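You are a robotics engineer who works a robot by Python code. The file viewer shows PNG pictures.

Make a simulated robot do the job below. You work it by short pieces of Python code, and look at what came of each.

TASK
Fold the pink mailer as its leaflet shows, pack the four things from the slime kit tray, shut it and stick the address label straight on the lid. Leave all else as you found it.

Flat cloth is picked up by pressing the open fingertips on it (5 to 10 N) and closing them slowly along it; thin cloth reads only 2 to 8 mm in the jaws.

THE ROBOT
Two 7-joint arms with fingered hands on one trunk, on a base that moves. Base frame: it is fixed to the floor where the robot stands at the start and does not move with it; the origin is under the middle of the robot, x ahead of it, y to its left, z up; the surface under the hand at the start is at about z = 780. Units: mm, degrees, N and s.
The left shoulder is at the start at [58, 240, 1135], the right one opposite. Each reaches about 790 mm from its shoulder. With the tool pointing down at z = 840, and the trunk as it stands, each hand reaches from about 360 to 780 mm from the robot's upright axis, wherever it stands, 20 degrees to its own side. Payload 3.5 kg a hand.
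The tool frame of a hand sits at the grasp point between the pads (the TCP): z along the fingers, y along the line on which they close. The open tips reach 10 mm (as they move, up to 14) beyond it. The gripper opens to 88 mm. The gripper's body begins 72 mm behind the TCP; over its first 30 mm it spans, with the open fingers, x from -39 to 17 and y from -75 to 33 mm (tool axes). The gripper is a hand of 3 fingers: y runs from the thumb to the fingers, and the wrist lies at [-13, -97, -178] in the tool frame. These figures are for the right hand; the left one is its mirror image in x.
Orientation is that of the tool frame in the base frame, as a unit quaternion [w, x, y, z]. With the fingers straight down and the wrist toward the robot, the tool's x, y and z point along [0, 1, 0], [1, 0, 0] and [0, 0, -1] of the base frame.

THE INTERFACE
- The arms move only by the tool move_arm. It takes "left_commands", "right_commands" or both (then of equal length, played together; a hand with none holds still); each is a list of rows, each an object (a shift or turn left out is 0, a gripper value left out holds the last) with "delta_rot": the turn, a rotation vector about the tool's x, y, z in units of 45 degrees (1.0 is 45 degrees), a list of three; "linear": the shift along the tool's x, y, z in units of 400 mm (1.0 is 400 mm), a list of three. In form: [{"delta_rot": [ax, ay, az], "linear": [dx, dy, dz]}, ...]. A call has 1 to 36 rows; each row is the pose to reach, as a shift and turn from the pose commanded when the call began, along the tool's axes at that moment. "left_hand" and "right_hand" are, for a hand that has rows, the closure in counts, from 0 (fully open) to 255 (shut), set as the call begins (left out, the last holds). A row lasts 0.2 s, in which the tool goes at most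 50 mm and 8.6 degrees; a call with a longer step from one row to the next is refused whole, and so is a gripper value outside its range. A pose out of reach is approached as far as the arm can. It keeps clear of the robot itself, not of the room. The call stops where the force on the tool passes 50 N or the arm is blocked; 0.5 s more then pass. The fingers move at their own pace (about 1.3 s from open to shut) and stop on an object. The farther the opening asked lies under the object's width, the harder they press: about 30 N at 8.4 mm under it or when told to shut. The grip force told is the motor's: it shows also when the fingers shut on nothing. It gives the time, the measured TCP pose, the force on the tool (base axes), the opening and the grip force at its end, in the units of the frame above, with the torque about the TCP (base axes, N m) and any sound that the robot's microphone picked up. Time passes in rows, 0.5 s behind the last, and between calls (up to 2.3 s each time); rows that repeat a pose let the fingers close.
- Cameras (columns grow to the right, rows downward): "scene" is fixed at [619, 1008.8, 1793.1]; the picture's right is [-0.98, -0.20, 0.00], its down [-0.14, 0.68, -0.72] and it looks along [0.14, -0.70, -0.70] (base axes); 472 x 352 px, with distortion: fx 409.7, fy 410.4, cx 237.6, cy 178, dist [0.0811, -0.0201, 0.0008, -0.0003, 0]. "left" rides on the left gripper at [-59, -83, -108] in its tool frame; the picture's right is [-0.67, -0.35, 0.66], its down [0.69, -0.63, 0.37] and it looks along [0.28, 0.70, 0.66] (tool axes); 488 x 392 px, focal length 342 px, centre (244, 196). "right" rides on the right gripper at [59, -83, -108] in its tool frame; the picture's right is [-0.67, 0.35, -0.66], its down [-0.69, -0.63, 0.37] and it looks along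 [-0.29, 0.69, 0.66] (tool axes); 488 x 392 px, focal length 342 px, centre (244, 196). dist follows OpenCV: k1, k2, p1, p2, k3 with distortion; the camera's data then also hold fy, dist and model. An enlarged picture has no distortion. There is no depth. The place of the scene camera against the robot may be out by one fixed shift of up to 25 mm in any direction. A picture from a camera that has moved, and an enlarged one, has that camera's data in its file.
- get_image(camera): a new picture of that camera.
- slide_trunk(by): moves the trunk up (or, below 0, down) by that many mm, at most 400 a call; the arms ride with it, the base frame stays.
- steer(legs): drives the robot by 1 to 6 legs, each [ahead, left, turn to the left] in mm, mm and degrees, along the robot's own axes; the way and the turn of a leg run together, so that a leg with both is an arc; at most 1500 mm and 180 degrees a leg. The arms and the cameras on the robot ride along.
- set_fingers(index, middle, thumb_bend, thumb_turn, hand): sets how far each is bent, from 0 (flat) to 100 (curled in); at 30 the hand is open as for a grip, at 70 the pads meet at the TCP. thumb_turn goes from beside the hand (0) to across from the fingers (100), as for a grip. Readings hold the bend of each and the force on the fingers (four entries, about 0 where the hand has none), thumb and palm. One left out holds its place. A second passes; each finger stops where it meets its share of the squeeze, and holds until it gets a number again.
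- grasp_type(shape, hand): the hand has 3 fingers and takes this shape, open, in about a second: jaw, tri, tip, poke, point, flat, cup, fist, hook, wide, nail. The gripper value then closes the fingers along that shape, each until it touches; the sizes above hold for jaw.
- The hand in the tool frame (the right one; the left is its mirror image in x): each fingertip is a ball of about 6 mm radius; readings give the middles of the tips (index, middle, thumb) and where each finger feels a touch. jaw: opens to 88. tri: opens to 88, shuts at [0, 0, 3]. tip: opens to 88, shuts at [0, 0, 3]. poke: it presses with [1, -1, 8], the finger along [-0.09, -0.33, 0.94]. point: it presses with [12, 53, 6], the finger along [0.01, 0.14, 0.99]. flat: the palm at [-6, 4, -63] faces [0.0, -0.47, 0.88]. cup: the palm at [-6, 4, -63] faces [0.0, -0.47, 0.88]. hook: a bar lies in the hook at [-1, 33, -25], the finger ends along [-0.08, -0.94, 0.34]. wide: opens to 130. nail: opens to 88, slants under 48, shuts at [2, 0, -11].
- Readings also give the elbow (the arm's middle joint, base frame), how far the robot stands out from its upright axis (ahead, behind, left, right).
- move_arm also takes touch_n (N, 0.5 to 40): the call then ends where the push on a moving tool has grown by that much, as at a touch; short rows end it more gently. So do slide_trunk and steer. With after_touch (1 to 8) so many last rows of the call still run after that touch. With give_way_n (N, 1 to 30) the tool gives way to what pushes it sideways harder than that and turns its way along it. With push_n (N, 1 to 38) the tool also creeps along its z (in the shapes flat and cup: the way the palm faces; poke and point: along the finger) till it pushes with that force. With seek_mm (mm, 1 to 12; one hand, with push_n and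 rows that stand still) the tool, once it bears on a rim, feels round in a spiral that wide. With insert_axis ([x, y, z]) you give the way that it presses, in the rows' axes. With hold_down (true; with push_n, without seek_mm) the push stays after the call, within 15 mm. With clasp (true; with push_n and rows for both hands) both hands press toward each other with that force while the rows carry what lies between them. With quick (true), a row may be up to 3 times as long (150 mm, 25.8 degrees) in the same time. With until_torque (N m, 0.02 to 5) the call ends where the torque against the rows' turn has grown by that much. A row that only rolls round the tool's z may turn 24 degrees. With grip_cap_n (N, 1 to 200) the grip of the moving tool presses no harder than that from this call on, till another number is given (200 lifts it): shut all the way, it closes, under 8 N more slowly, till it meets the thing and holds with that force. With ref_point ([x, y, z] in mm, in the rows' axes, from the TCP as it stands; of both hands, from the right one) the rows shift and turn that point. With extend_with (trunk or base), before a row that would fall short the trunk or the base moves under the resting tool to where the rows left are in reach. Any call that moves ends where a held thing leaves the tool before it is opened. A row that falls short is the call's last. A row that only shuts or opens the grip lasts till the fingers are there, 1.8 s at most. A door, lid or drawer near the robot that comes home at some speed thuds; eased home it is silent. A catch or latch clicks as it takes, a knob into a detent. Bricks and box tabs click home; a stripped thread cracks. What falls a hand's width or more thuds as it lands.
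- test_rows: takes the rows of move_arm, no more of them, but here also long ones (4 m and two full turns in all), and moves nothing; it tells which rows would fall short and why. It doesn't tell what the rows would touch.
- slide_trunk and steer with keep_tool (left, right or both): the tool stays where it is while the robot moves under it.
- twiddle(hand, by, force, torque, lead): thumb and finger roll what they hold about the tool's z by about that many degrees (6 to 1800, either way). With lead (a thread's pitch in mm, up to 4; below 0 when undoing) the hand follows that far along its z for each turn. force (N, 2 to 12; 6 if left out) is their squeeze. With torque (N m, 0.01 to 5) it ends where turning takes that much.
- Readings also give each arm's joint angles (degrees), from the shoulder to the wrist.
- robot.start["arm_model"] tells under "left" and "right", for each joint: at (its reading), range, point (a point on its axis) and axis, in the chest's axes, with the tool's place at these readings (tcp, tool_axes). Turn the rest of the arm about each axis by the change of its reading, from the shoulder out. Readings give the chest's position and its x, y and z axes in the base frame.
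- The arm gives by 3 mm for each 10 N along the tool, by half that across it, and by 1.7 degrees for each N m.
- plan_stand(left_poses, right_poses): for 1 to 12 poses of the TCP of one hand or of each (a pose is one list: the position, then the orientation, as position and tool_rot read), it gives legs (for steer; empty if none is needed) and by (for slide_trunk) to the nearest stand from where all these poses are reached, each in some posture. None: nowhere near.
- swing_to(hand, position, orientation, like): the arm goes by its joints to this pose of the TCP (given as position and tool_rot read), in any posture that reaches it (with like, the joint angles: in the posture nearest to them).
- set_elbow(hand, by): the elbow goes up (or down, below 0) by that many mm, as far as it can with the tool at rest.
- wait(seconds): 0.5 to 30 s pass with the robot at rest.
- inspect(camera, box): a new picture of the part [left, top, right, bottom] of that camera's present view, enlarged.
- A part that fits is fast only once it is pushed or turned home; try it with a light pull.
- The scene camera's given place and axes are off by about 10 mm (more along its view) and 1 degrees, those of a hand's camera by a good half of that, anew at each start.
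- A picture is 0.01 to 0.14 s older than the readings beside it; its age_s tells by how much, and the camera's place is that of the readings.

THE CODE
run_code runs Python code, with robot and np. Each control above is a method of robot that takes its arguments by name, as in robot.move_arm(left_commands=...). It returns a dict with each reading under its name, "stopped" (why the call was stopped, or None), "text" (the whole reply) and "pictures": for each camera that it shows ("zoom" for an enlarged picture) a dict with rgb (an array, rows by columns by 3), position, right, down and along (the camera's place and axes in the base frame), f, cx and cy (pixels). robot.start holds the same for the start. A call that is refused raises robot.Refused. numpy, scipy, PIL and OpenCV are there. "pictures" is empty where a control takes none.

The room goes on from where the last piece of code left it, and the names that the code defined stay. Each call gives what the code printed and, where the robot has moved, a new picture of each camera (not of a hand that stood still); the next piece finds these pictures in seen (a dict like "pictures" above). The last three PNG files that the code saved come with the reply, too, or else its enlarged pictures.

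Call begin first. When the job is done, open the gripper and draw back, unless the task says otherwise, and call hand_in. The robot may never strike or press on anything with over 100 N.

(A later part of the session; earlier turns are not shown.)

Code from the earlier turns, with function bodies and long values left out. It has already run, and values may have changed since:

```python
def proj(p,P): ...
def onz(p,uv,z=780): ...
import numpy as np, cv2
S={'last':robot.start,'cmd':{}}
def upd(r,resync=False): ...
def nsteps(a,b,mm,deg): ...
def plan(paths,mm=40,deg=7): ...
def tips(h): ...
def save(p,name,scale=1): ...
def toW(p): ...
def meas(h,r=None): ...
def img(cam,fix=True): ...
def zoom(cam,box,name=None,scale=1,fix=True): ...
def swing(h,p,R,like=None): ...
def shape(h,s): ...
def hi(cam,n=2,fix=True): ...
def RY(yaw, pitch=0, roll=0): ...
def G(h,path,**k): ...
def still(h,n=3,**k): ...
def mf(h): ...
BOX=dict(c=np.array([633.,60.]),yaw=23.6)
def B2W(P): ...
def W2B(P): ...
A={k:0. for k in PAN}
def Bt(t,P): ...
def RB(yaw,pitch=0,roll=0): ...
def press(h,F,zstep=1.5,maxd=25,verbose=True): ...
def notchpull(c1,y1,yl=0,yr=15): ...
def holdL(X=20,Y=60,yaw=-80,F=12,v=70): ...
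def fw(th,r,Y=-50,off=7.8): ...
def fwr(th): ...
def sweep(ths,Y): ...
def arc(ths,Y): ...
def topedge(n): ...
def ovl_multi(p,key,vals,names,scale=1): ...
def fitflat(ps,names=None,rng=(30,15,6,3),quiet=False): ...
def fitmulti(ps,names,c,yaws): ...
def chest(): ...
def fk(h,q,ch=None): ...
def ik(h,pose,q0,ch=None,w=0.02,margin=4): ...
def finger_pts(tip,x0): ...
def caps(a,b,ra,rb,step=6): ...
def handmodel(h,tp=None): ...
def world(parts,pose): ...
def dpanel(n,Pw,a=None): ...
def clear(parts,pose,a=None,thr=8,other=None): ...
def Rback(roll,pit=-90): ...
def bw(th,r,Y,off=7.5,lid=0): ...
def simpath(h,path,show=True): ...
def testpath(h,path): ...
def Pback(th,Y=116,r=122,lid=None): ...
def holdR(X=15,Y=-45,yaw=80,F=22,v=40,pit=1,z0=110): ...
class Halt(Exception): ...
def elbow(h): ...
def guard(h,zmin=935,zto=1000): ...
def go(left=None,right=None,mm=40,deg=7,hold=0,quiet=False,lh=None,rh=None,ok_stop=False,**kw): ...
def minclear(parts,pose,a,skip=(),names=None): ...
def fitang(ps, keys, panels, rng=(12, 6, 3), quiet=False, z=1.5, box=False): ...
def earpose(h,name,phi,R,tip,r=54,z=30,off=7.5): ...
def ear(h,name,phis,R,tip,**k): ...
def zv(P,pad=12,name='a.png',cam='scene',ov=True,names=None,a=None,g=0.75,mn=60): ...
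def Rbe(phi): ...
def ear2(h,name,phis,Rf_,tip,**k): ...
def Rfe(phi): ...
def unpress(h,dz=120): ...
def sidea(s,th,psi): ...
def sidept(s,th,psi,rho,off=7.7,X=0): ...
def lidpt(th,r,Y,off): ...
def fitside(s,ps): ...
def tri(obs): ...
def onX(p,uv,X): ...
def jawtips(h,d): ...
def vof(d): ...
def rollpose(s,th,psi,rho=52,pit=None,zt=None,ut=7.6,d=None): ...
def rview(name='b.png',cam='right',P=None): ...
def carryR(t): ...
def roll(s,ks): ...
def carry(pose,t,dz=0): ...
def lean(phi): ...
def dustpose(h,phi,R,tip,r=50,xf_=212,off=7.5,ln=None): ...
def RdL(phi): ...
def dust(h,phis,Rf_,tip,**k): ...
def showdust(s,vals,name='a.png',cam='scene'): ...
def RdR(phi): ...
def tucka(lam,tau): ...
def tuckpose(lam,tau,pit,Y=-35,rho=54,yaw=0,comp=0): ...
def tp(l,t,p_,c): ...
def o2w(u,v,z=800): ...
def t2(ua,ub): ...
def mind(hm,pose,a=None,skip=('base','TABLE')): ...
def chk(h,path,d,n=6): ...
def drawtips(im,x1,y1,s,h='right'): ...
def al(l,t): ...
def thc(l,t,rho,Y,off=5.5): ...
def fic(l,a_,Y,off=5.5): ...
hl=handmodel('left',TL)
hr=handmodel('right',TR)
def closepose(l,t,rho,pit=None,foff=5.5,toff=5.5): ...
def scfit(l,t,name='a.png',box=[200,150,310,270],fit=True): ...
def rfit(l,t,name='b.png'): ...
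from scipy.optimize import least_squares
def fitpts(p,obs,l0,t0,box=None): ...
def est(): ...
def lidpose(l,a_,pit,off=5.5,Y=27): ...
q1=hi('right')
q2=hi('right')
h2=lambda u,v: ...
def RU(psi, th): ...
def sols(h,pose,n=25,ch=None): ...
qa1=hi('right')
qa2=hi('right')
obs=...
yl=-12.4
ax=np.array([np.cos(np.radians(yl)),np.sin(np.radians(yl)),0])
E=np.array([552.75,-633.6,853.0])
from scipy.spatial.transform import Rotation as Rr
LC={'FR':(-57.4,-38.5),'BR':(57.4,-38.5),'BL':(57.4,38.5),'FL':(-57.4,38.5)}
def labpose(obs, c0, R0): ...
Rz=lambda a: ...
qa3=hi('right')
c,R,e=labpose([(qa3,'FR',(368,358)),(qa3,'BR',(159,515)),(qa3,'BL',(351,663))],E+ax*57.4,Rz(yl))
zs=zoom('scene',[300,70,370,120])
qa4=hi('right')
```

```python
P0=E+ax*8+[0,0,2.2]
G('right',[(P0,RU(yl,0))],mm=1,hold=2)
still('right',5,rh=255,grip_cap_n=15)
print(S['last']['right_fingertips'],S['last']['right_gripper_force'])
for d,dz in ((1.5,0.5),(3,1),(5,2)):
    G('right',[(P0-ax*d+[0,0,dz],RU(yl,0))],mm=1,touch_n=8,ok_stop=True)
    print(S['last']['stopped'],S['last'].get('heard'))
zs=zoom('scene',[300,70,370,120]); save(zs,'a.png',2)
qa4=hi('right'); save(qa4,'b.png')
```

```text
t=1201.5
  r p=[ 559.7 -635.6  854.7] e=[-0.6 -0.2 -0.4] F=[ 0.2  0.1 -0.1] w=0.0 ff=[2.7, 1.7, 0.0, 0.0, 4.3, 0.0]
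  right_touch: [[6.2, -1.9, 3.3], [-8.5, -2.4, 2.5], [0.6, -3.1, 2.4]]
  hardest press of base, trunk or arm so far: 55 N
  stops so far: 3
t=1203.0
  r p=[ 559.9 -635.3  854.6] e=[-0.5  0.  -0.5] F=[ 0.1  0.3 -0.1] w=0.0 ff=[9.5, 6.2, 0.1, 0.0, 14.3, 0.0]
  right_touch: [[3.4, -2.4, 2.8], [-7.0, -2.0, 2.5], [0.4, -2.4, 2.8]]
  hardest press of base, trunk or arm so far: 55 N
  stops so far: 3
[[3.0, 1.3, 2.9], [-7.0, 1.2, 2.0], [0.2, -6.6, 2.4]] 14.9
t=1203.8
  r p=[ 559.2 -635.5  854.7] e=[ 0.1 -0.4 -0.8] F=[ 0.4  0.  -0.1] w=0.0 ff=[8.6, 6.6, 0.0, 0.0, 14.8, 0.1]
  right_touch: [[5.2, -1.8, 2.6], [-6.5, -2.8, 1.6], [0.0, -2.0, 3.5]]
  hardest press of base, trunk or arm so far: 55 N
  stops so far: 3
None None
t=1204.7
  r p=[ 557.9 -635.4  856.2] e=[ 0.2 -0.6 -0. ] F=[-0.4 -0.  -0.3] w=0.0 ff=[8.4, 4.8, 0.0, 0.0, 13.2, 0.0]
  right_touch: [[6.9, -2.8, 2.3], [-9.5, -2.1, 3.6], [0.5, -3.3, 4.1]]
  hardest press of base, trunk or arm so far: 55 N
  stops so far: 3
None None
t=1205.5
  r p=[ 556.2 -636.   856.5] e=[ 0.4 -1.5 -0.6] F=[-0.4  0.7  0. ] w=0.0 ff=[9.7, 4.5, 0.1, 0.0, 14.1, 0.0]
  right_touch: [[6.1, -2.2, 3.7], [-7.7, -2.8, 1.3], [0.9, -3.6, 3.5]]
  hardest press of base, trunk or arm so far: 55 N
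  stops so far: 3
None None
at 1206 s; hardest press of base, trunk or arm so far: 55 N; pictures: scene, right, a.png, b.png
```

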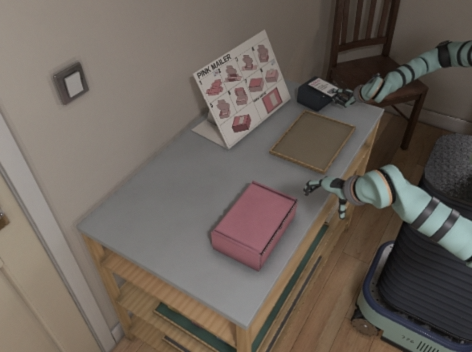

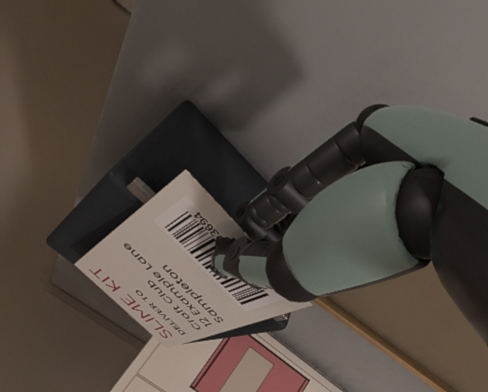

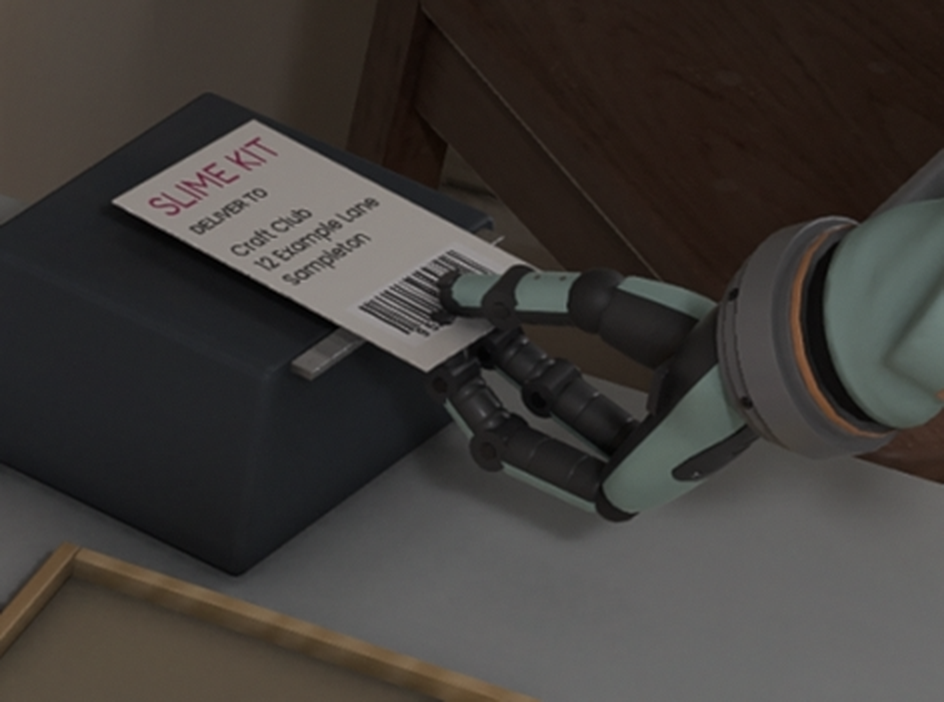

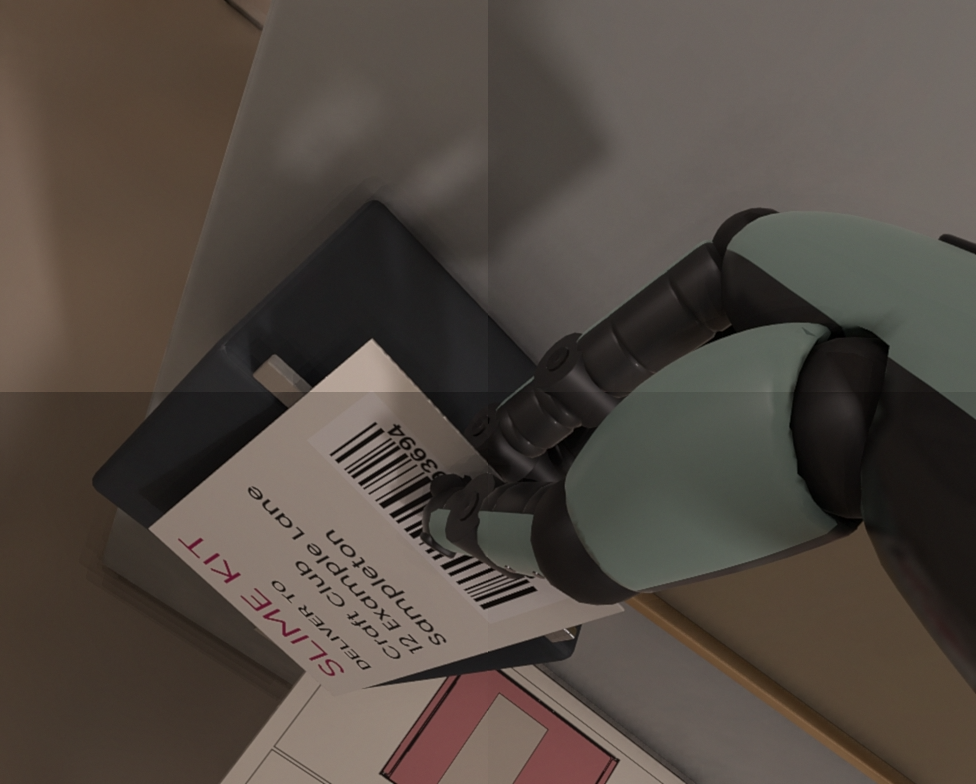

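```python
def labtool(p,obs):
    P,R=S['cmd']['right']; Pm,Rm=meas('right')
    R0=np.column_stack([Rm[:,2],-Rm[:,0],-Rm[:,1]])
    c,Rl,e=labpose([(p,n,np.array(u,float)) for n,u in obs],Pm+Rm[:,2]*49,R0)
    return Rm.T@(c-Pm),R0.T@Rl,e,c,Rl
ct,Rt,e,c,Rl=labtool(qa4,[('FR',(373,339)),('BR',(150,526)),('FL',(624,609)),('BL',(331,695))])
print(ct,Rr.from_matrix(Rt).as_euler('ZYX',degrees=True),e)
G('right',[(P0-ax*5+[0,0,15],RU(yl,0))],mm=4)
save(img('right'),'a.png',2)
for k in range(3):
    r=upd(robot.wait(seconds=3)); print(r['right_fingertips'],r['right_finger forces'],r.get('right_touch'))
save(img('right'),'b.png',2)
```

```text
[-0.4 -3.7 47.4] [ 0.7 -4.9  5.2] [ 0.8 -0.5 -1.5 -0.2 -1.4  0.5  2.4  0.2]
t=1206.7
  r p=[ 555.7 -635.3  870. ] e=[ 0.  -0.9 -0.2] F=[ 0.2  0.9 -0.5] w=0.0 ff=[9.5, 4.5, 0.1, 0.1, 14.0, 0.0]
  right_touch: [[6.2, -2.0, 2.7], [-8.6, -2.6, 2.0], [1.4, -3.0, 2.7]]
  hardest press of base, trunk or arm so far: 55 N
  stops so far: 3
[[4.9, 1.2, 3.0], [-10.7, 0.1, 1.6], [-0.1, -6.9, 2.6]] [9.8, 5.2, 0.0, 0.0, 14.8, 0.1] [[5.8, -2.0, 2.5], [-11.0, -3.6, 1.8], [0.0, -3.2, 3.6]]
[[4.9, 1.2, 3.0], [-11.5, -0.2, 0.7], [-0.1, -6.9, 2.6]] [9.3, 5.9, 0.0, 0.1, 15.1, 0.0] [[6.1, -2.0, 2.5], [-9.2, -3.8, 1.1], [-0.6, -3.3, 3.1]]
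[[4.9, 1.2, 3.0], [-10.9, -0.1, 2.0], [-0.8, -7.1, 3.0]] [8.8, 6.4, 0.0, 0.1, 15.2, 0.1] [[5.2, -3.1, 3.2], [-10.8, -3.2, 2.1], [-1.4, -3.0, 2.7]]
at 1216 s; hardest press of base, trunk or arm so far: 55 N; pictures: scene, right, a.png, b.png
```

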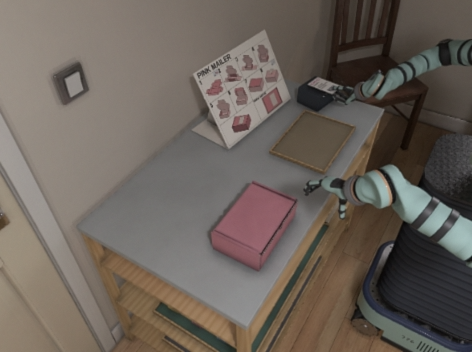

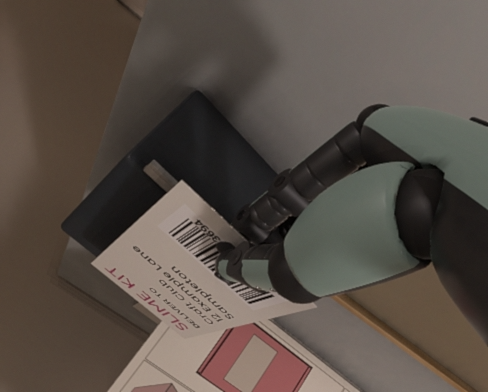

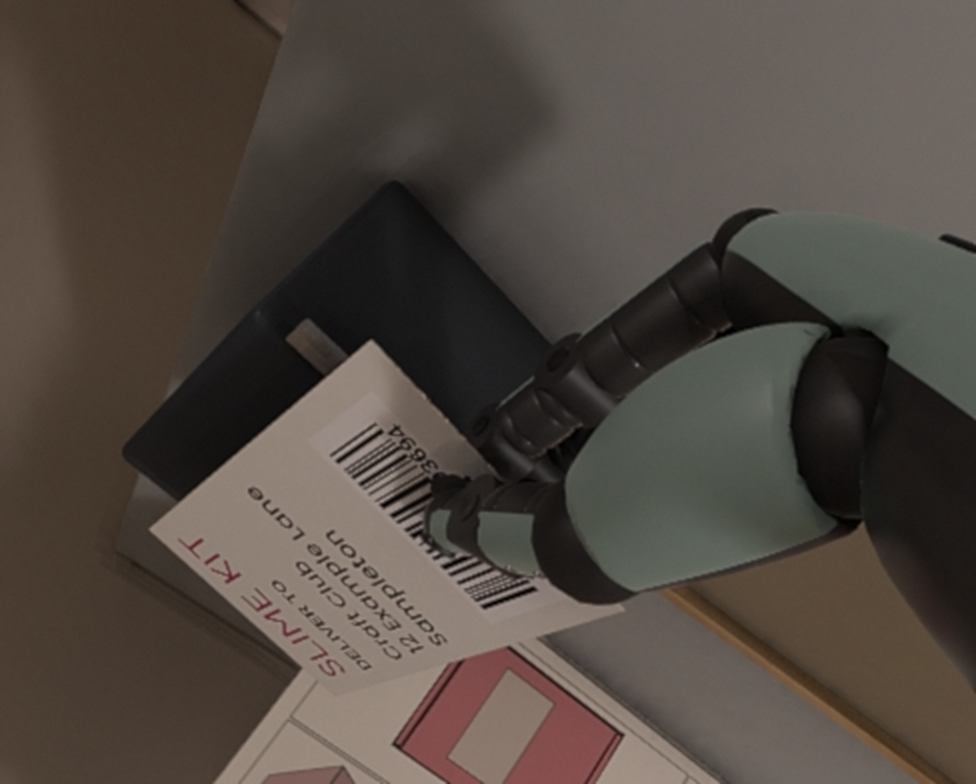

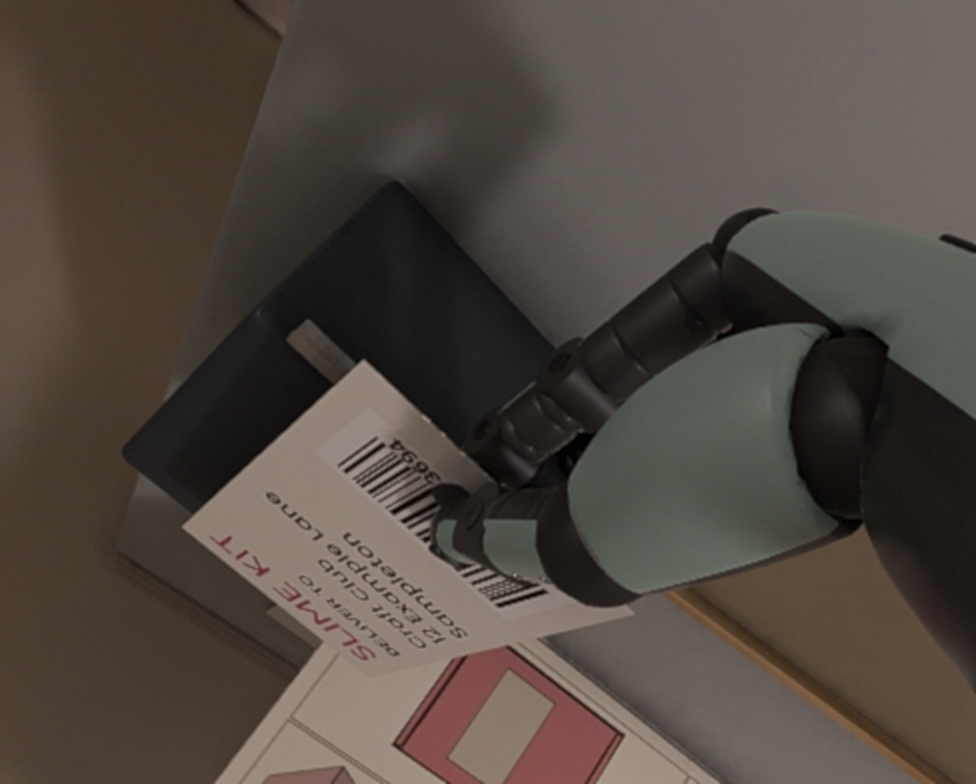

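```python
still('right',4,rh=255,grip_cap_n=5,quiet=True)
r=S['last']; print(r['right_fingertips'],r['right_finger forces'],r.get('right_touch'))
i1=img('right'); save(i1,'a.png',2)
for k in range(3):
    r=upd(robot.wait(seconds=2)); print(r['right_fingertips'],r['right_finger forces'],r.get('right_touch'))
i2=img('right'); save(i2,'b.png',2)
```

```text
[[5.0, -0.1, 3.0], [-8.5, 1.1, 1.5], [-0.5, -9.4, 2.9]] [3.3, 2.1, 0.1, 0.1, 5.1, 0.0] [[4.7, -4.1, 3.6], [-8.5, -2.9, 3.9], [-0.8, -4.1, 3.1]]
[[5.0, -0.1, 3.0], [-8.5, 1.1, 1.5], [-1.0, -7.3, 3.0]] [3.2, 2.0, 0.0, 0.1, 5.4, 0.0] [[5.0, -4.0, 2.9], [-9.0, -2.4, 3.5], [0.5, -3.8, 3.9]]
[[5.0, -0.1, 3.0], [-8.5, 1.1, 1.5], [0.2, -8.3, 3.1]] [3.9, 1.7, 0.0, 0.1, 5.7, 0.0] [[5.1, -3.9, 2.7], [-10.6, -3.1, 3.0], [0.3, -4.9, 2.0]]
[[5.0, -0.1, 3.0], [-8.5, 1.1, 1.5], [0.2, -8.3, 3.1]] [3.9, 1.7, 0.1, 0.0, 5.5, 0.0] [[4.9, -3.5, 3.2], [-9.8, -3.2, 2.9], [-0.7, -3.7, 2.3]]
at 1223 s; hardest press of base, trunk or arm so far: 55 N; pictures: scene, a.png, b.png
```

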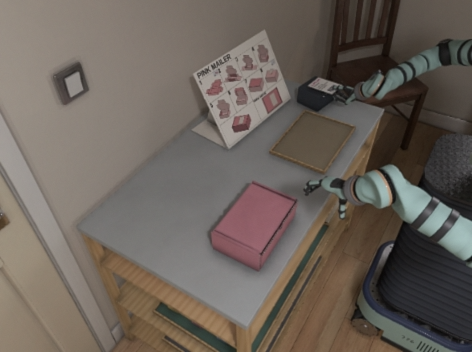

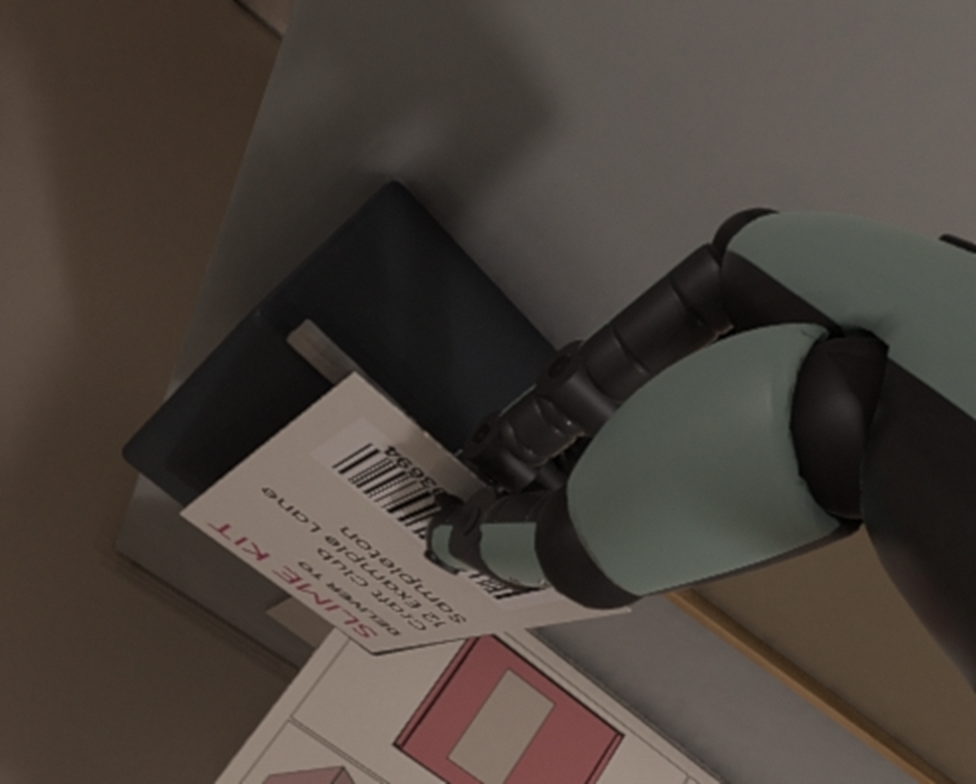

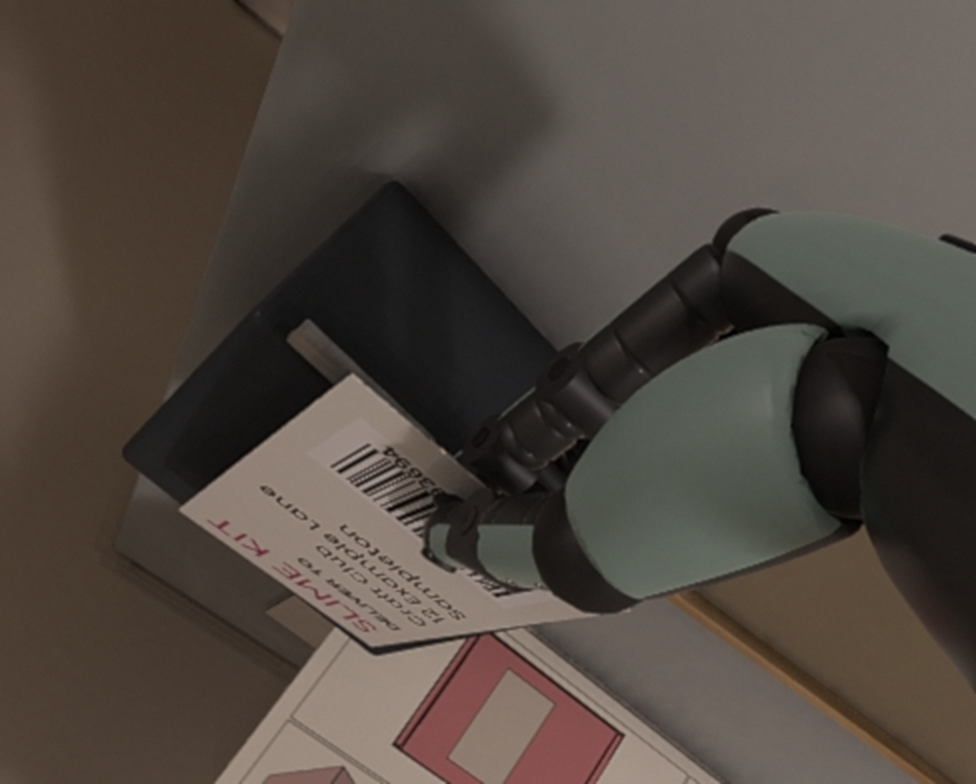

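```python
for im_,ob in ((i1,[('FR',(354,372)),('BR',(180,513)),('FL',(631,610)),('BL',(375,651))]),(i2,[('FR',(352,374)),('BR',(178,510)),('BL',(372,648))])):
    ct,Rt,e,c,Rl=labtool(im_,[(n,h2(*u)) for n,u in ob])
    print(ct,Rr.from_matrix(Rt).as_euler('ZYX',degrees=True),e,np.round(c,1))
```

```text
[-2.4  0.4 46.8] [ 2.5  3.8 -1.8] [-0.2  0.1  0.4 -0.   0.3 -0.1 -0.6  0. ] [ 601.9 -643.1  869.6]
[-1.7 -0.1 46.2] [ 1.9  4.4 -2.2] [-0. -0.  0.  0. -0. -0.] [ 601.2 -643.7  870.1]
at 1223 s; hardest press of base, trunk or arm so far: 55 N; pictures: none, as the robot has not moved
```

```python
pr=[(P0-ax*15+[0,0,50],RU(yl,0)),(np.array([505,-560,945.]),RU(0,5))]
assert testpath('right',pr)
G('right',pr,mm=15,deg=3)
r=upd(robot.steer(legs=[[-20,570,0]]),True)
print(r['stopped'], toW([*r['robot x, y, heading'][:2],0]), r['robot x, y, heading'][2], meas('right')[0], meas('left')[0])
print(r['right_fingertips'],r['right_finger forces'])
i3=hi('right'); save(i3,'a.png')
```

```text
every row is in reach
t=1225.4
  r p=[ 505.8 -559.6  946.5] e=[0.7 0.4 1.3] F=[ 0.1 -0.1  0.1] w=0.0 ff=[3.5, 2.1, 0.0, 0.1, 5.6, 0.0]
  right_touch: [[5.4, -2.7, 2.5], [-10.4, -3.5, 2.2], [-0.4, -4.1, 3.3]]
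  hardest press of base, trunk or arm so far: 55 N
  stops so far: 3
None [-61.2 166.8   0. ] -20.0 [485.1   1.2 946.4] [ 297.5  644.  1021.5]
[[4.5, 0.7, 3.2], [-8.5, 1.1, 3.7], [-0.2, -7.7, 2.6]] [3.8, 2.1, 0.1, 0.1, 5.8, 0.1]
at 1229 s; hardest press of base, trunk or arm so far: 55 N; pictures: scene, right, left, a.png
```

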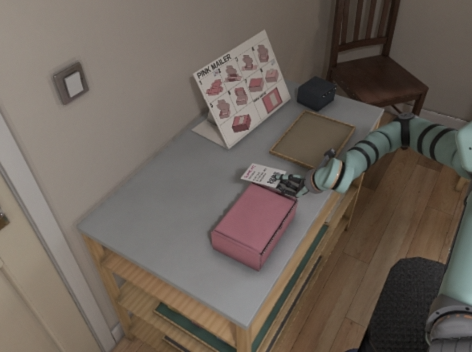

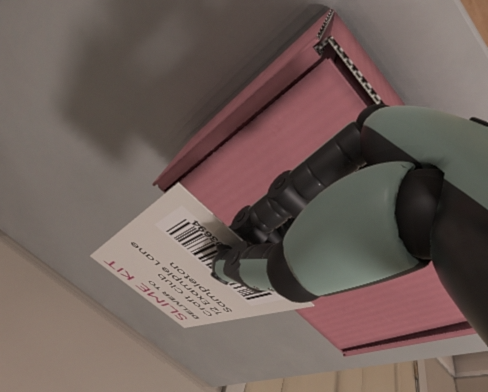

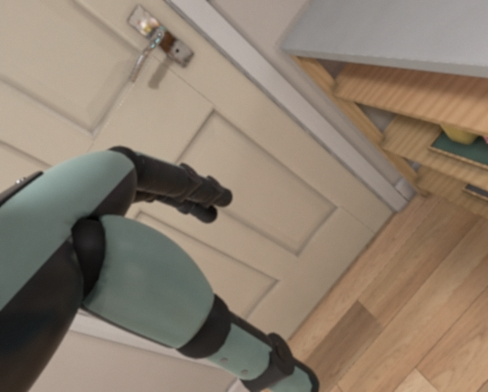

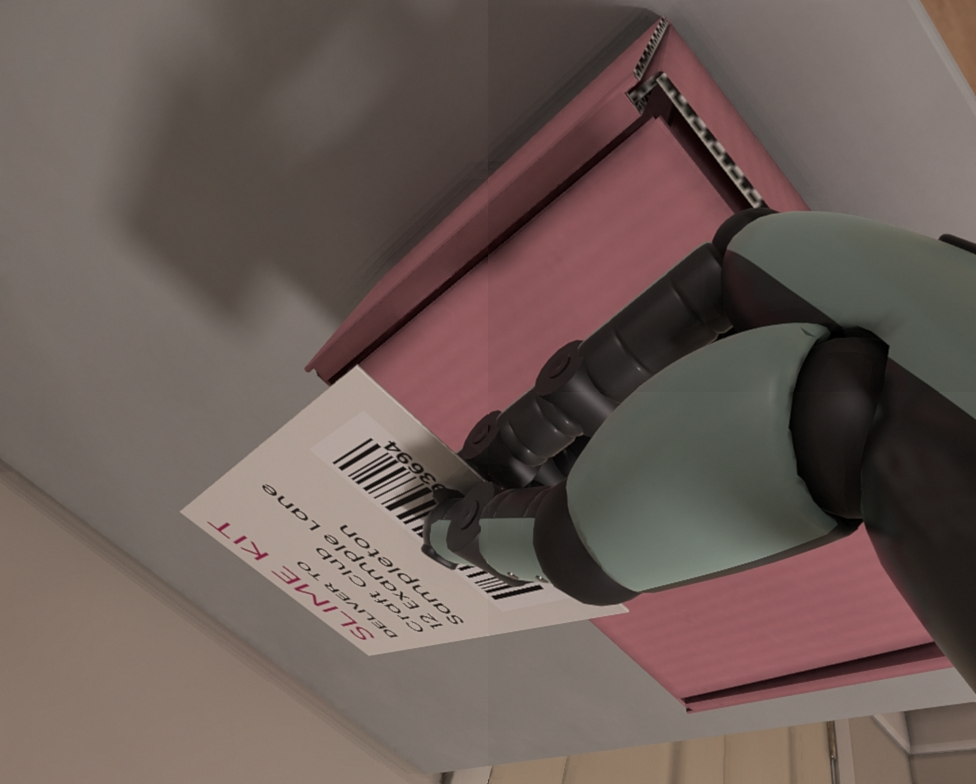

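```python
ct,Rt,e,c,Rl=labtool(i3,[('FR',(359,365)),('BR',(180,512)),('BL',(370,656)),('FL',(629,611))])
print(ct,Rr.from_matrix(Rt).as_euler('ZYX',degrees=True),e)
for n,uv,z in (('lidFR',(657,117),77.5),('lidBR',(329,383),80.5),('lidBL',(686,701),80.5)):
    print(n,np.round(W2B(onz(i3,uv,780+z)),1))
LT=np.array([2.5,-21.])      # label centre on the lid, B frame
def holdpose(tilt,gap,ct,Rt,dy=0,dx=0,dyaw=0):
    # hand pose for the label with its far edge `gap` over its place on the lid, tilted nose down by `tilt`
    Rl=Rz(BOX['yaw']+dyaw)@Rr.from_euler('y',tilt,degrees=True).as_matrix()
    far=B2W([LT[0]+57.4+dx,LT[1]+dy,80.2+gap]); cl=far-Rl[:,0]*57.4
    R0=Rl@Rt.T                       # columns: z, -x, -y of the tool
    R=np.column_stack([-R0[:,1],-R0[:,2],R0[:,0]])
    return cl-R@ct,R
hp=holdpose(16,15,ct,Rt); print(W2B(hp[0]),hp[1][:,2])
print(testpath('right',[hp,holdpose(16,0,ct,Rt)])); simpath('right',[hp,holdpose(16,0,ct,Rt)])
shape('left','poke')
print(S['last']['left_fingertips'],S['last']['left_bend'])
RP=RB(-45,12)
pl=[(np.array([480,380,1010.]),RY(-30,10)),(B2W([52,40,170]),RP),(B2W([52,-21,100]),RP)]
print(testpath('left',pl)); simpath('left',pl)
```

```text
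[-2.8  1.3 45.6] [2.4 2.9 0.1] [-0.2  0.3  0.4 -0.3 -0.6  0.2  0.4 -0.3]
lidFR [ -77.7 -106.2   77.5]
lidBR [  72.6 -108.    80.5]
lidBL [ 70.4 112.3  80.5]
[-39.5 -21.9 122.6] [ 1.  -0.  -0.2]
every row is in reach
True
0 [  60.   46.  -62.  118.   56. -104.  -67.] 0.0 [ 237. -228. 1042.]
2 [  59.   39.  -65.  113.   57. -106.  -64.] 0.0 [ 245. -197. 1022.]
[[-2.7, 3.8, 2.7], [8.2, -3.4, -35.6], [-8.8, 2.1, -31.9]] [70.0, 90.0, 100.0, 94.0]
every row is in reach
True
0 [-34.  79.  47. 121. 105. -60.  17.] 0.0 [ -82.  703. 1138.]
4 [-32. 117.  30. 119.  93. -26.  32.] 0.0 [  45.  676. 1273.]
8 [-58. 143.  55. 103.  94. -19.  36.] 0.0 [ 162.  598. 1293.]
9 [-62. 143.  61. 105.  86. -21.  43.] 23.9 [ 166.  600. 1284.]
10 [-62. 143.  62. 107.  80. -20.  48.] 54.9 [ 166.  600. 1284.]
11 [-62. 143.  63. 109.  74. -18.  52.] 86.9 [ 166.  599. 1284.]
12 [-62. 143.  64. 111.  70. -17.  55.] 119.7 [ 166.  599. 1285.]
13 [-62. 143.  65. 113.  66. -16.  58.] 153.2 [ 166.  599. 1285.]
14 [-62. 143.  65. 114.  63. -15.  60.] 187.2 [ 166.  599. 1285.]
15 [-62. 143.  66. 115.  60. -14.  61.] 221.7 [ 166.  599. 1286.]
16 [-62. 143.  65. 116.  51. -14.  70.] 245.5 [ 166.  599. 1285.]
17 [-62. 143.  64. 118.  43. -14.  78.] 269.9 [ 166.  599. 1285.]
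18 [-62. 143.  63. 119.  36. -14.  84.] 295.0 [ 166.  599. 1284.]
at 1230 s; hardest press of base, trunk or arm so far: 55 N; pictures: scene, left
```

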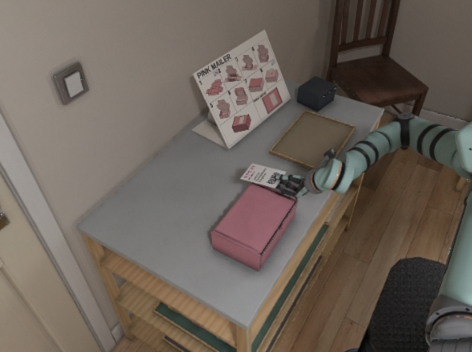

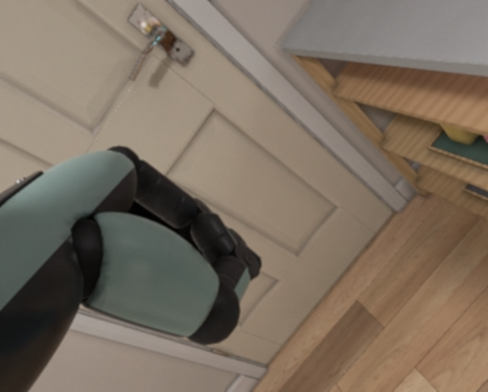

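```python
tg=(np.array([450,400,1020.]),RY(-30,12))
q,e=ik('left',tg,np.array([60,60,-45,110,90,-80,37.])); print(q,e,fk('left',q)[2][3])
qa=np.array(S['last']['left_joint angles'])
for t in np.linspace(0,1,6):
    p,R,J=fk('left',qa+(q-qa)*t); print(np.round(p),np.round(J[3]))
swing('left',tg[0],tg[1],like=np.round(q,1).tolist())
print(S['last']['left_joint angles'],S['last']['right_finger forces'])
ct2=ct+np.array([0,-2.5,0])
hp=holdpose(16,12,ct2,Rt)
G('right',[(hp[0]+[0,0,25],hp[1]),hp],mm=12,deg=3,touch_n=4,hold=2)
i4=hi('right'); save(i4,'a.png')
s4=zoom('scene',[215,170,305,260]); save(s4,'b.png',2)
```

```text
[ 47.3  75.4 -29.1 118.5  86.8 -65.1  41.3] 0.0057349877624805435 [ 138.7  671.9 1118.2]
[ 292.  646. 1022.] [-109.  695. 1122.]
[ 333.  599. 1003.] [ -62.  700. 1092.]
[372. 545. 995.] [  -9.  700. 1076.]
[405. 490. 997.] [  45.  695. 1076.]
[ 430.  440. 1006.] [  96.  685. 1090.]
[ 450.  400. 1020.] [ 139.  672. 1118.]
t=1233.4
  l p=[ 449.5  399.5 1019.6] e=[0. 0. 0.] F=[-1.   0.1 -0.2] w=0.0 ff=[0.0, 0.0, 0.0, 0.0, 0.0, 0.1]
  right_touch: [[5.0, -4.2, 2.7], [-9.0, -2.7, 3.1], [-0.6, -4.4, 3.4]]
  hardest press of base, trunk or arm so far: 55 N
  stops so far: 3
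[47.6, 76.5, -29.8, 119.6, 86.5, -64.4, 42.1] [3.5, 1.9, 0.1, 0.0, 5.4, 0.0]
t=1237.7
  r p=[467.2  63.1 895.7] e=[-0.2  0.4 -0.7] F=[0.1 0.2 0.2] w=0.0 ff=[3.5, 2.0, 0.1, 0.0, 5.6, 0.0]
  right_touch: [[4.8, -3.0, 2.7], [-9.7, -2.8, 2.9], [0.2, -4.1, 2.6]]
  hardest press of base, trunk or arm so far: 55 N
  stops so far: 3
at 1238 s; hardest press of base, trunk or arm so far: 55 N; pictures: scene, right, left, a.png, b.png
```

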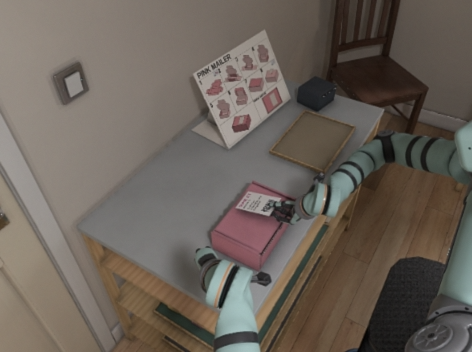

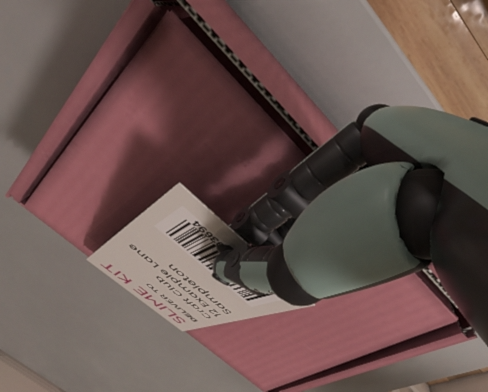

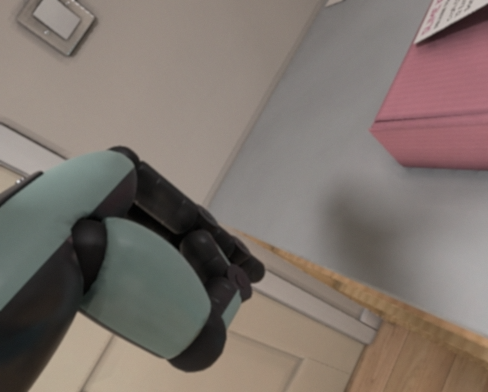

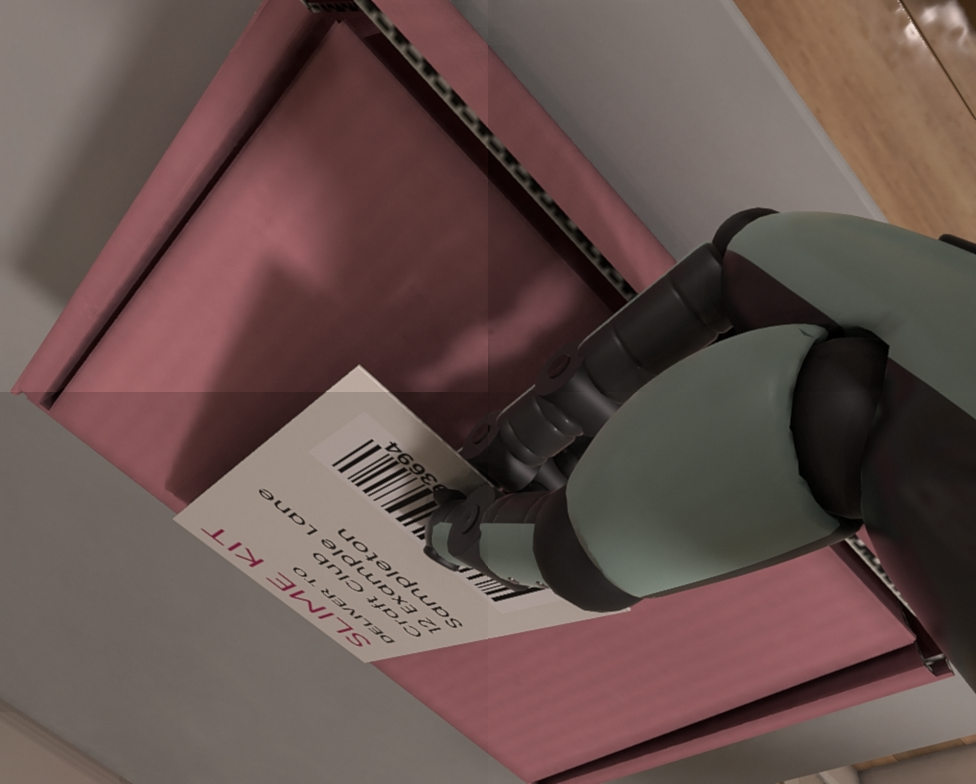

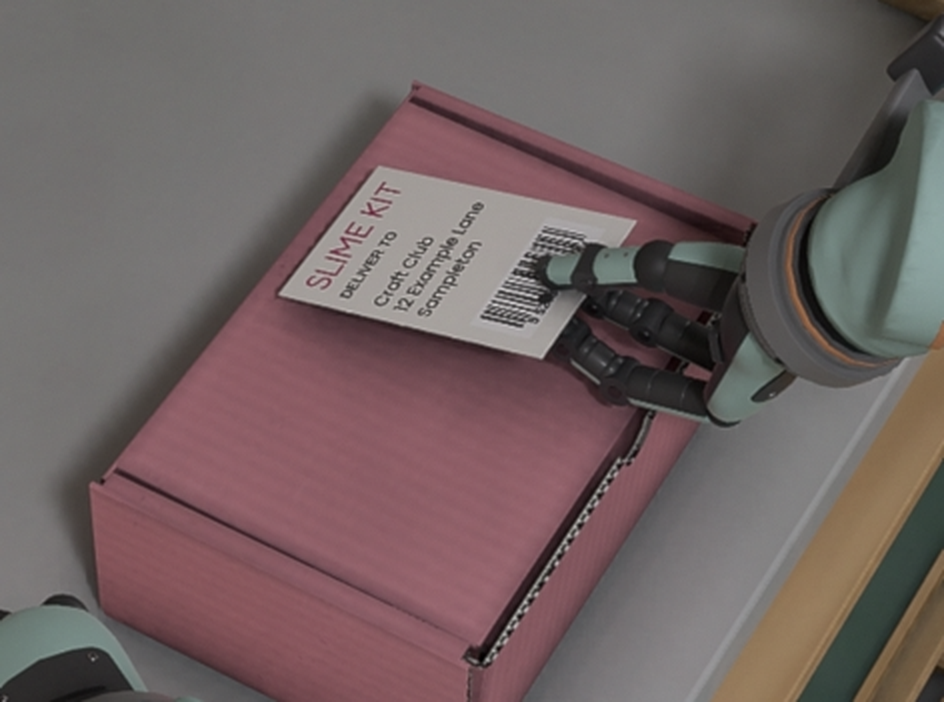

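```python
def both(i,s,d):
    out={}
    for n,(a_,b_) in d.items():
        P,e=tri([(i,np.array(a_,float)),(s,h2(*b_))]); out[n]=W2B(P); print(n,np.round(out[n],1),e)
    return out
o=both(i4,s4,{'lidBR':((50,410),(410,103)),'lidBL':((535,782),(117,470)),'lidFL':((914,641),(478,648)),
   'FR':((359,365),(636,220)),'BR':((172,519),(380,167)),'BL':((366,663),(279,295)),'FL':((631,609),(543,358))})
def ang(a,b): v=b-a; return np.degrees(np.arctan2(v[1],v[0]))
print('lid',ang(o['lidBR'],o['lidBL'])-90,ang(o['lidFL'],o['lidBL']),'label',ang(o['BR'],o['BL'])-90,ang(o['FR'],o['FL'])-90,ang(o['FL'],o['BL']),ang(o['FR'],o['BR']))
print('lid mid Y',(o['lidBR'][1]+o['lidBL'][1])/2,'far edge mid',(o['BR']+o['BL'])/2)
ct,Rt,e,c,Rl=labtool(i4,[('FR',(359,365)),('BR',(172,519)),('BL',(366,663)),('FL',(631,609))])
print(ct,Rr.from_matrix(Rt).as_euler('ZYX',degrees=True),e,W2B(c+Rl[:,0]*57.4),Rr.from_matrix(Rl).as_euler('ZYX',degrees=True))
```

```text
lidBR [  73.8 -107.1   80.5] [0.5, 0.5]
lidBL [ 73.5 110.8  79.7] [0.7, 0.7]
lidFL [-75.8 109.2  75.5] [0.0, 0.0]
FR [-50.2 -59.1 123.2] [1.0, 1.0]
BR [ 60.4 -59.   93.7] [0.3, 0.3]
BL [60.2 17.9 92.8] [0.7, 0.7]
FL [-50.9  17.  122.3] [0.7, 0.7]
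lid 0.07823742919357812 0.6094247502341236 label 0.134661005723828 0.5655697427429089 0.4537559122406447 0.045505517313927435
lid mid Y 1.8453197639712613 far edge mid [ 60.3 -20.6  93.3]
[-2.7 -1.8 46.4] [ 2.3  1.3 -0.5] [-0.2 -0.   0.4  0.2 -0.6 -0.2  0.3 -0. ] [ 60.7 -20.2  92.5] [ 0.6 14.5 -0.9]
at 1238 s; hardest press of base, trunk or arm so far: 55 N; pictures: none, as the robot has not moved
```

```python
p,R=S['cmd']['right']
far=B2W([60.3+2,-20.6,93.3+1.5])
dR=Rz(BOX['yaw'])@Rr.from_euler('y',3,degrees=True).as_matrix()@Rz(-BOX['yaw'])
p1_=far+dR@(p-far)+np.array([-5.6,1.4,-10.5]); R1_=dR@R
G('right',[(p1_,R1_)],mm=3,deg=1,touch_n=3)
tipL=np.mean([[-2.7,3.8,2.7]],0)
RP=RB(-45,12)
def pokepose(X,Y,z,R=RP): return (B2W([X,Y,z+6])-R@tipL,R)
pl=[(B2W([40,140,190]),RP),pokepose(51,0,125),pokepose(51,-21,105)]
hl=handmodel('left'); hr=handmodel('right')
for ps_ in pl+[pokepose(51,-21,82)]: print(clear(hl,ps_,A,thr=25,other=world(hr,S['cmd']['right'])))
print(testpath('left',pl)); simpath('left',pl)
```

```text
Traceback (most recent call last):
  File "code174", line 5, in <module>
    G('right',[(p1_,R1_)],mm=3,deg=1,touch_n=3)
    ~^^^^^^^^^^^^^^^^^^^^^^^^^^^^^^^^^^^^^^^^^^
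  File "code46", line 13, in go
    out=plan(paths,mm,deg); hs=list(out)
ValueError: The truth value of an array with more than one element is ambiguous. Use a.any() or a.all()
at 1238 s; hardest press of base, trunk or arm so far: 55 N; pictures: none, as the robot has not moved
```

```python
import dis, types
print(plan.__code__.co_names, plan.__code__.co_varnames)
for n,f in list(globals().items()):
    if isinstance(f,types.FunctionType):
        names=set(f.__code__.co_names)
        for k in f.__code__.co_consts:
            if isinstance(k,types.CodeType): names|=set(k.co_names)
        hit=names&{'ang','Rz','Rr','both','est','al','D','E','h2','rg','am','LT','LC','RU','ax','TR','TL','YR'}
        if hit: print(n,hit,f.__code__.co_filename)
ins=[(i.opname,i.argval) for i in dis.get_instructions(plan)]
k=[i for i,x in enumerate(ins) if x[1]=='ang']
for j in k: print(ins[j-6:j+14])
```

```text
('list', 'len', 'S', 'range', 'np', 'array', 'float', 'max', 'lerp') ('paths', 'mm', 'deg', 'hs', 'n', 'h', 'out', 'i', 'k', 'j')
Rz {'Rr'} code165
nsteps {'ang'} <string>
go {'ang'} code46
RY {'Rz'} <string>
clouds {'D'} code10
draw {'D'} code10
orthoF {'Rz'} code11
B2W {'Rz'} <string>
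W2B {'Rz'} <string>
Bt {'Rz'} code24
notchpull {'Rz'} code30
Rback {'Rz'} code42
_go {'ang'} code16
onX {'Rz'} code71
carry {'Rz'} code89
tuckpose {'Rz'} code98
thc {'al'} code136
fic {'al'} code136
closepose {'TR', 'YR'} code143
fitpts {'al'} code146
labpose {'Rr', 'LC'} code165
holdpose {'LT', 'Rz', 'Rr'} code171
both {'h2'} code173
at 1238 s; hardest press of base, trunk or arm so far: 55 N; pictures: none, as the robot has not moved
```

```python
ang2=ang
def ang(Ra,Rb): return float(np.degrees(np.linalg.norm(Rr.from_matrix(Ra.T@Rb).as_rotvec())))
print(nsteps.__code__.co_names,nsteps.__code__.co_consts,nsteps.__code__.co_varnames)
print([(i.opname,i.argval) for i in dis.get_instructions(nsteps)])
out=plan({'right':[(p1_,R1_)]},3,1); print(len(out['right']),[np.round(x[0],1) for x in out['right']], ang(R,R1_))
print(RY(0,0),Rz(90))
```

```text
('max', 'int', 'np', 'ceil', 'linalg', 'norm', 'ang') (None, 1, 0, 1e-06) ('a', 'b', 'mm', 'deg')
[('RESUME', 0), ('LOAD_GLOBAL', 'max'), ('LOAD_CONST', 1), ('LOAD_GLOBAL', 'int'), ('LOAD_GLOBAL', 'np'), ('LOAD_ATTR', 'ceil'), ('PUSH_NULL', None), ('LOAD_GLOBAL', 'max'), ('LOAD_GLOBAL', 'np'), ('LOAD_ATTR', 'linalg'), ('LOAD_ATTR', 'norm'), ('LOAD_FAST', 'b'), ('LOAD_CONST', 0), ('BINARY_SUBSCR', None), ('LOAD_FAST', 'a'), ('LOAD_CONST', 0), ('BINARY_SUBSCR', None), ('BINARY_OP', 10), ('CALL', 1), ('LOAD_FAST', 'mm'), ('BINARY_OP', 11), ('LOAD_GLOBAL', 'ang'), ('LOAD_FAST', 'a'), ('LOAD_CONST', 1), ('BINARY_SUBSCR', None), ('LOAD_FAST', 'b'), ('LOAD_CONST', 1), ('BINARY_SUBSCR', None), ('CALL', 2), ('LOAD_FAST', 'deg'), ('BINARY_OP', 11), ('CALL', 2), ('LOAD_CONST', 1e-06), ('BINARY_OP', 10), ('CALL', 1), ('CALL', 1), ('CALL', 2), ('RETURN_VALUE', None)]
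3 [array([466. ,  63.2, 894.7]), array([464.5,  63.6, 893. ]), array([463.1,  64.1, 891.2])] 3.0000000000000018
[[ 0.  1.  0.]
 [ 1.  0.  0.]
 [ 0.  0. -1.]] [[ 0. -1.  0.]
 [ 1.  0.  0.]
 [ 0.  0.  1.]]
at 1238 s; hardest press of base, trunk or arm so far: 55 N; pictures: none, as the robot has not moved
```

```python
G('right',[(p1_,R1_)],mm=3,deg=1,touch_n=3)
tipL=np.array([-2.7,3.8,2.7])
RP=RB(-45,12)
def pokepose(X,Y,z,R=RP): return (B2W([X,Y,z+6])-R@tipL,R)
pl=[(B2W([40,140,190]),RP),pokepose(51,0,125),pokepose(51,-21,105)]
hl=handmodel('left'); hr=handmodel('right')
for ps_ in pl+[pokepose(51,-21,82)]: print(clear(hl,ps_,A,thr=25,other=world(hr,S['cmd']['right'])))
ok=testpath('left',pl); simpath('left',pl)
```

```text
t=1239.3
  r p=[462.4  65.6 891.1] e=[-0.4  1.  -0.1] F=[ 0.5 -1.1 -0.7] w=0.0 ff=[3.3, 1.8, 0.0, 0.1, 5.2, 0.1]
  right_touch: [[5.5, -2.8, 3.1], [-9.3, -2.2, 2.2], [-0.2, -4.7, 2.6]]
  hardest press of base, trunk or arm so far: 55 N
  stops so far: 3
[]
['cam/OTHER wrist 25']
['indextip/lid 24', 'cam/OTHER palm 24', 'cam/OTHER wrist 13']
['index/back 24', 'index/lid 10', 'indextip/back 21', 'indextip/lid 1', 'cam/OTHER thumb 24', 'cam/OTHER palm 18', 'cam/OTHER wrist 16']
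every row is in reach
0 [ 52.  70. -34. 116.  84. -67.  42.] 0.0 [ 167.  655. 1106.]
4 [ 64.  46. -43.  95.  80. -66.  31.] 0.0 [ 251.  557. 1068.]
8 [ 70.  24. -50.  75.  68. -60.  29.] 0.0 [ 285.  442. 1047.]
10 [ 72.  14. -52.  62.  62. -54.  27.] 0.0 [ 284.  387. 1041.]
at 1239 s; hardest press of base, trunk or arm so far: 55 N; pictures: scene, right
```

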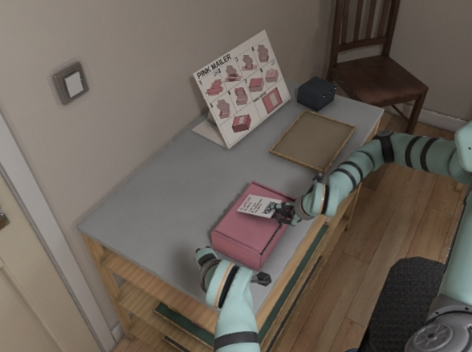

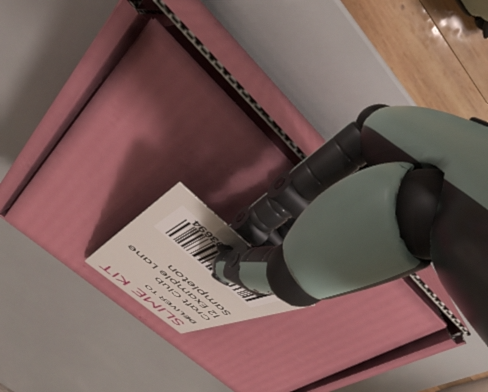

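```python
RP=RB(-75,12)
def pokepose(X,Y,z,R=None):
    R=RP if R is None else R
    return (B2W([X,Y,z+6])-R@tipL,R)
pl=[(B2W([40,140,190]),RP),pokepose(51,0,125),pokepose(51,-21,102)]
pR_,RR_=S['cmd']['right']
dR=Rr.from_euler('y',16,degrees=True).as_matrix()
for ps_ in pl+[pokepose(51,-21,82)]: print(clear(hl,ps_,A,thr=40,other=world(hr,S['cmd']['right']))[-3:],clear(hl,ps_,A,thr=40,other=world(hr,(pR_+[0,0,-10],dR@RR_)))[-3:])
ok=testpath('left',pl+[pokepose(51,-21,82)]); simpath('left',pl)
assert ok
G('left',pl[:2],mm=30,quiet=True)
G('left',pl[2:],mm=8,hold=2)
print(S['last']['left_fingertips'],np.round(W2B(tips('left')[0]),1),elbow('left'))
i5=hi('right'); save(i5,'a.png')
l5=hi('left'); save(l5,'b.png')
s5=zoom('scene',[215,170,305,260]); save(s5,'c.png',2)
```

```text
[] []
[] []
['index/lid 30', 'indextip/back 31', 'indextip/lid 21'] ['index/lid 30', 'indextip/back 31', 'indextip/lid 21']
['middle/lid 30', 'thumb/lid 30', 'thumbtip/lid 36'] ['middle/lid 30', 'thumb/lid 30', 'thumbtip/lid 36']
every row is in reach
0 [ 51.  70. -33. 114.  89. -65.  32.] 0.0 [ 166.  655. 1105.]
4 [ 65.  42. -38.  81. 109. -73.  -9.] 0.0 [ 260.  539. 1065.]
8 [ 74.  18. -42.  52. 105. -69. -25.] 0.0 [ 293.  410. 1062.]
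10 [ 78.   6. -41.  33. 104. -63. -36.] 0.0 [ 289.  342. 1068.]
t=1244.7
  l p=[560.5  70.5 890.9] e=[0.3 1.2 0.8] F=[ 0.1  0.2 -0.2] w=0.0 ff=[0.0, 0.1, 0.1, 0.0, 0.0, 0.0]
  right_touch: [[4.9, -3.0, 2.6], [-8.8, -2.5, 2.5], [-0.4, -3.8, 3.5]]
  hardest press of base, trunk or arm so far: 55 N
  stops so far: 3
[[-1.4, -0.3, 2.0], [7.9, -2.6, -40.2], [-6.0, -2.7, -34.3]] [ 51.5 -15.  108.9] [ 288.2  350.4 1067.8]
at 1245 s; hardest press of base, trunk or arm so far: 55 N; pictures: scene, left, a.png, b.png, c.png
```

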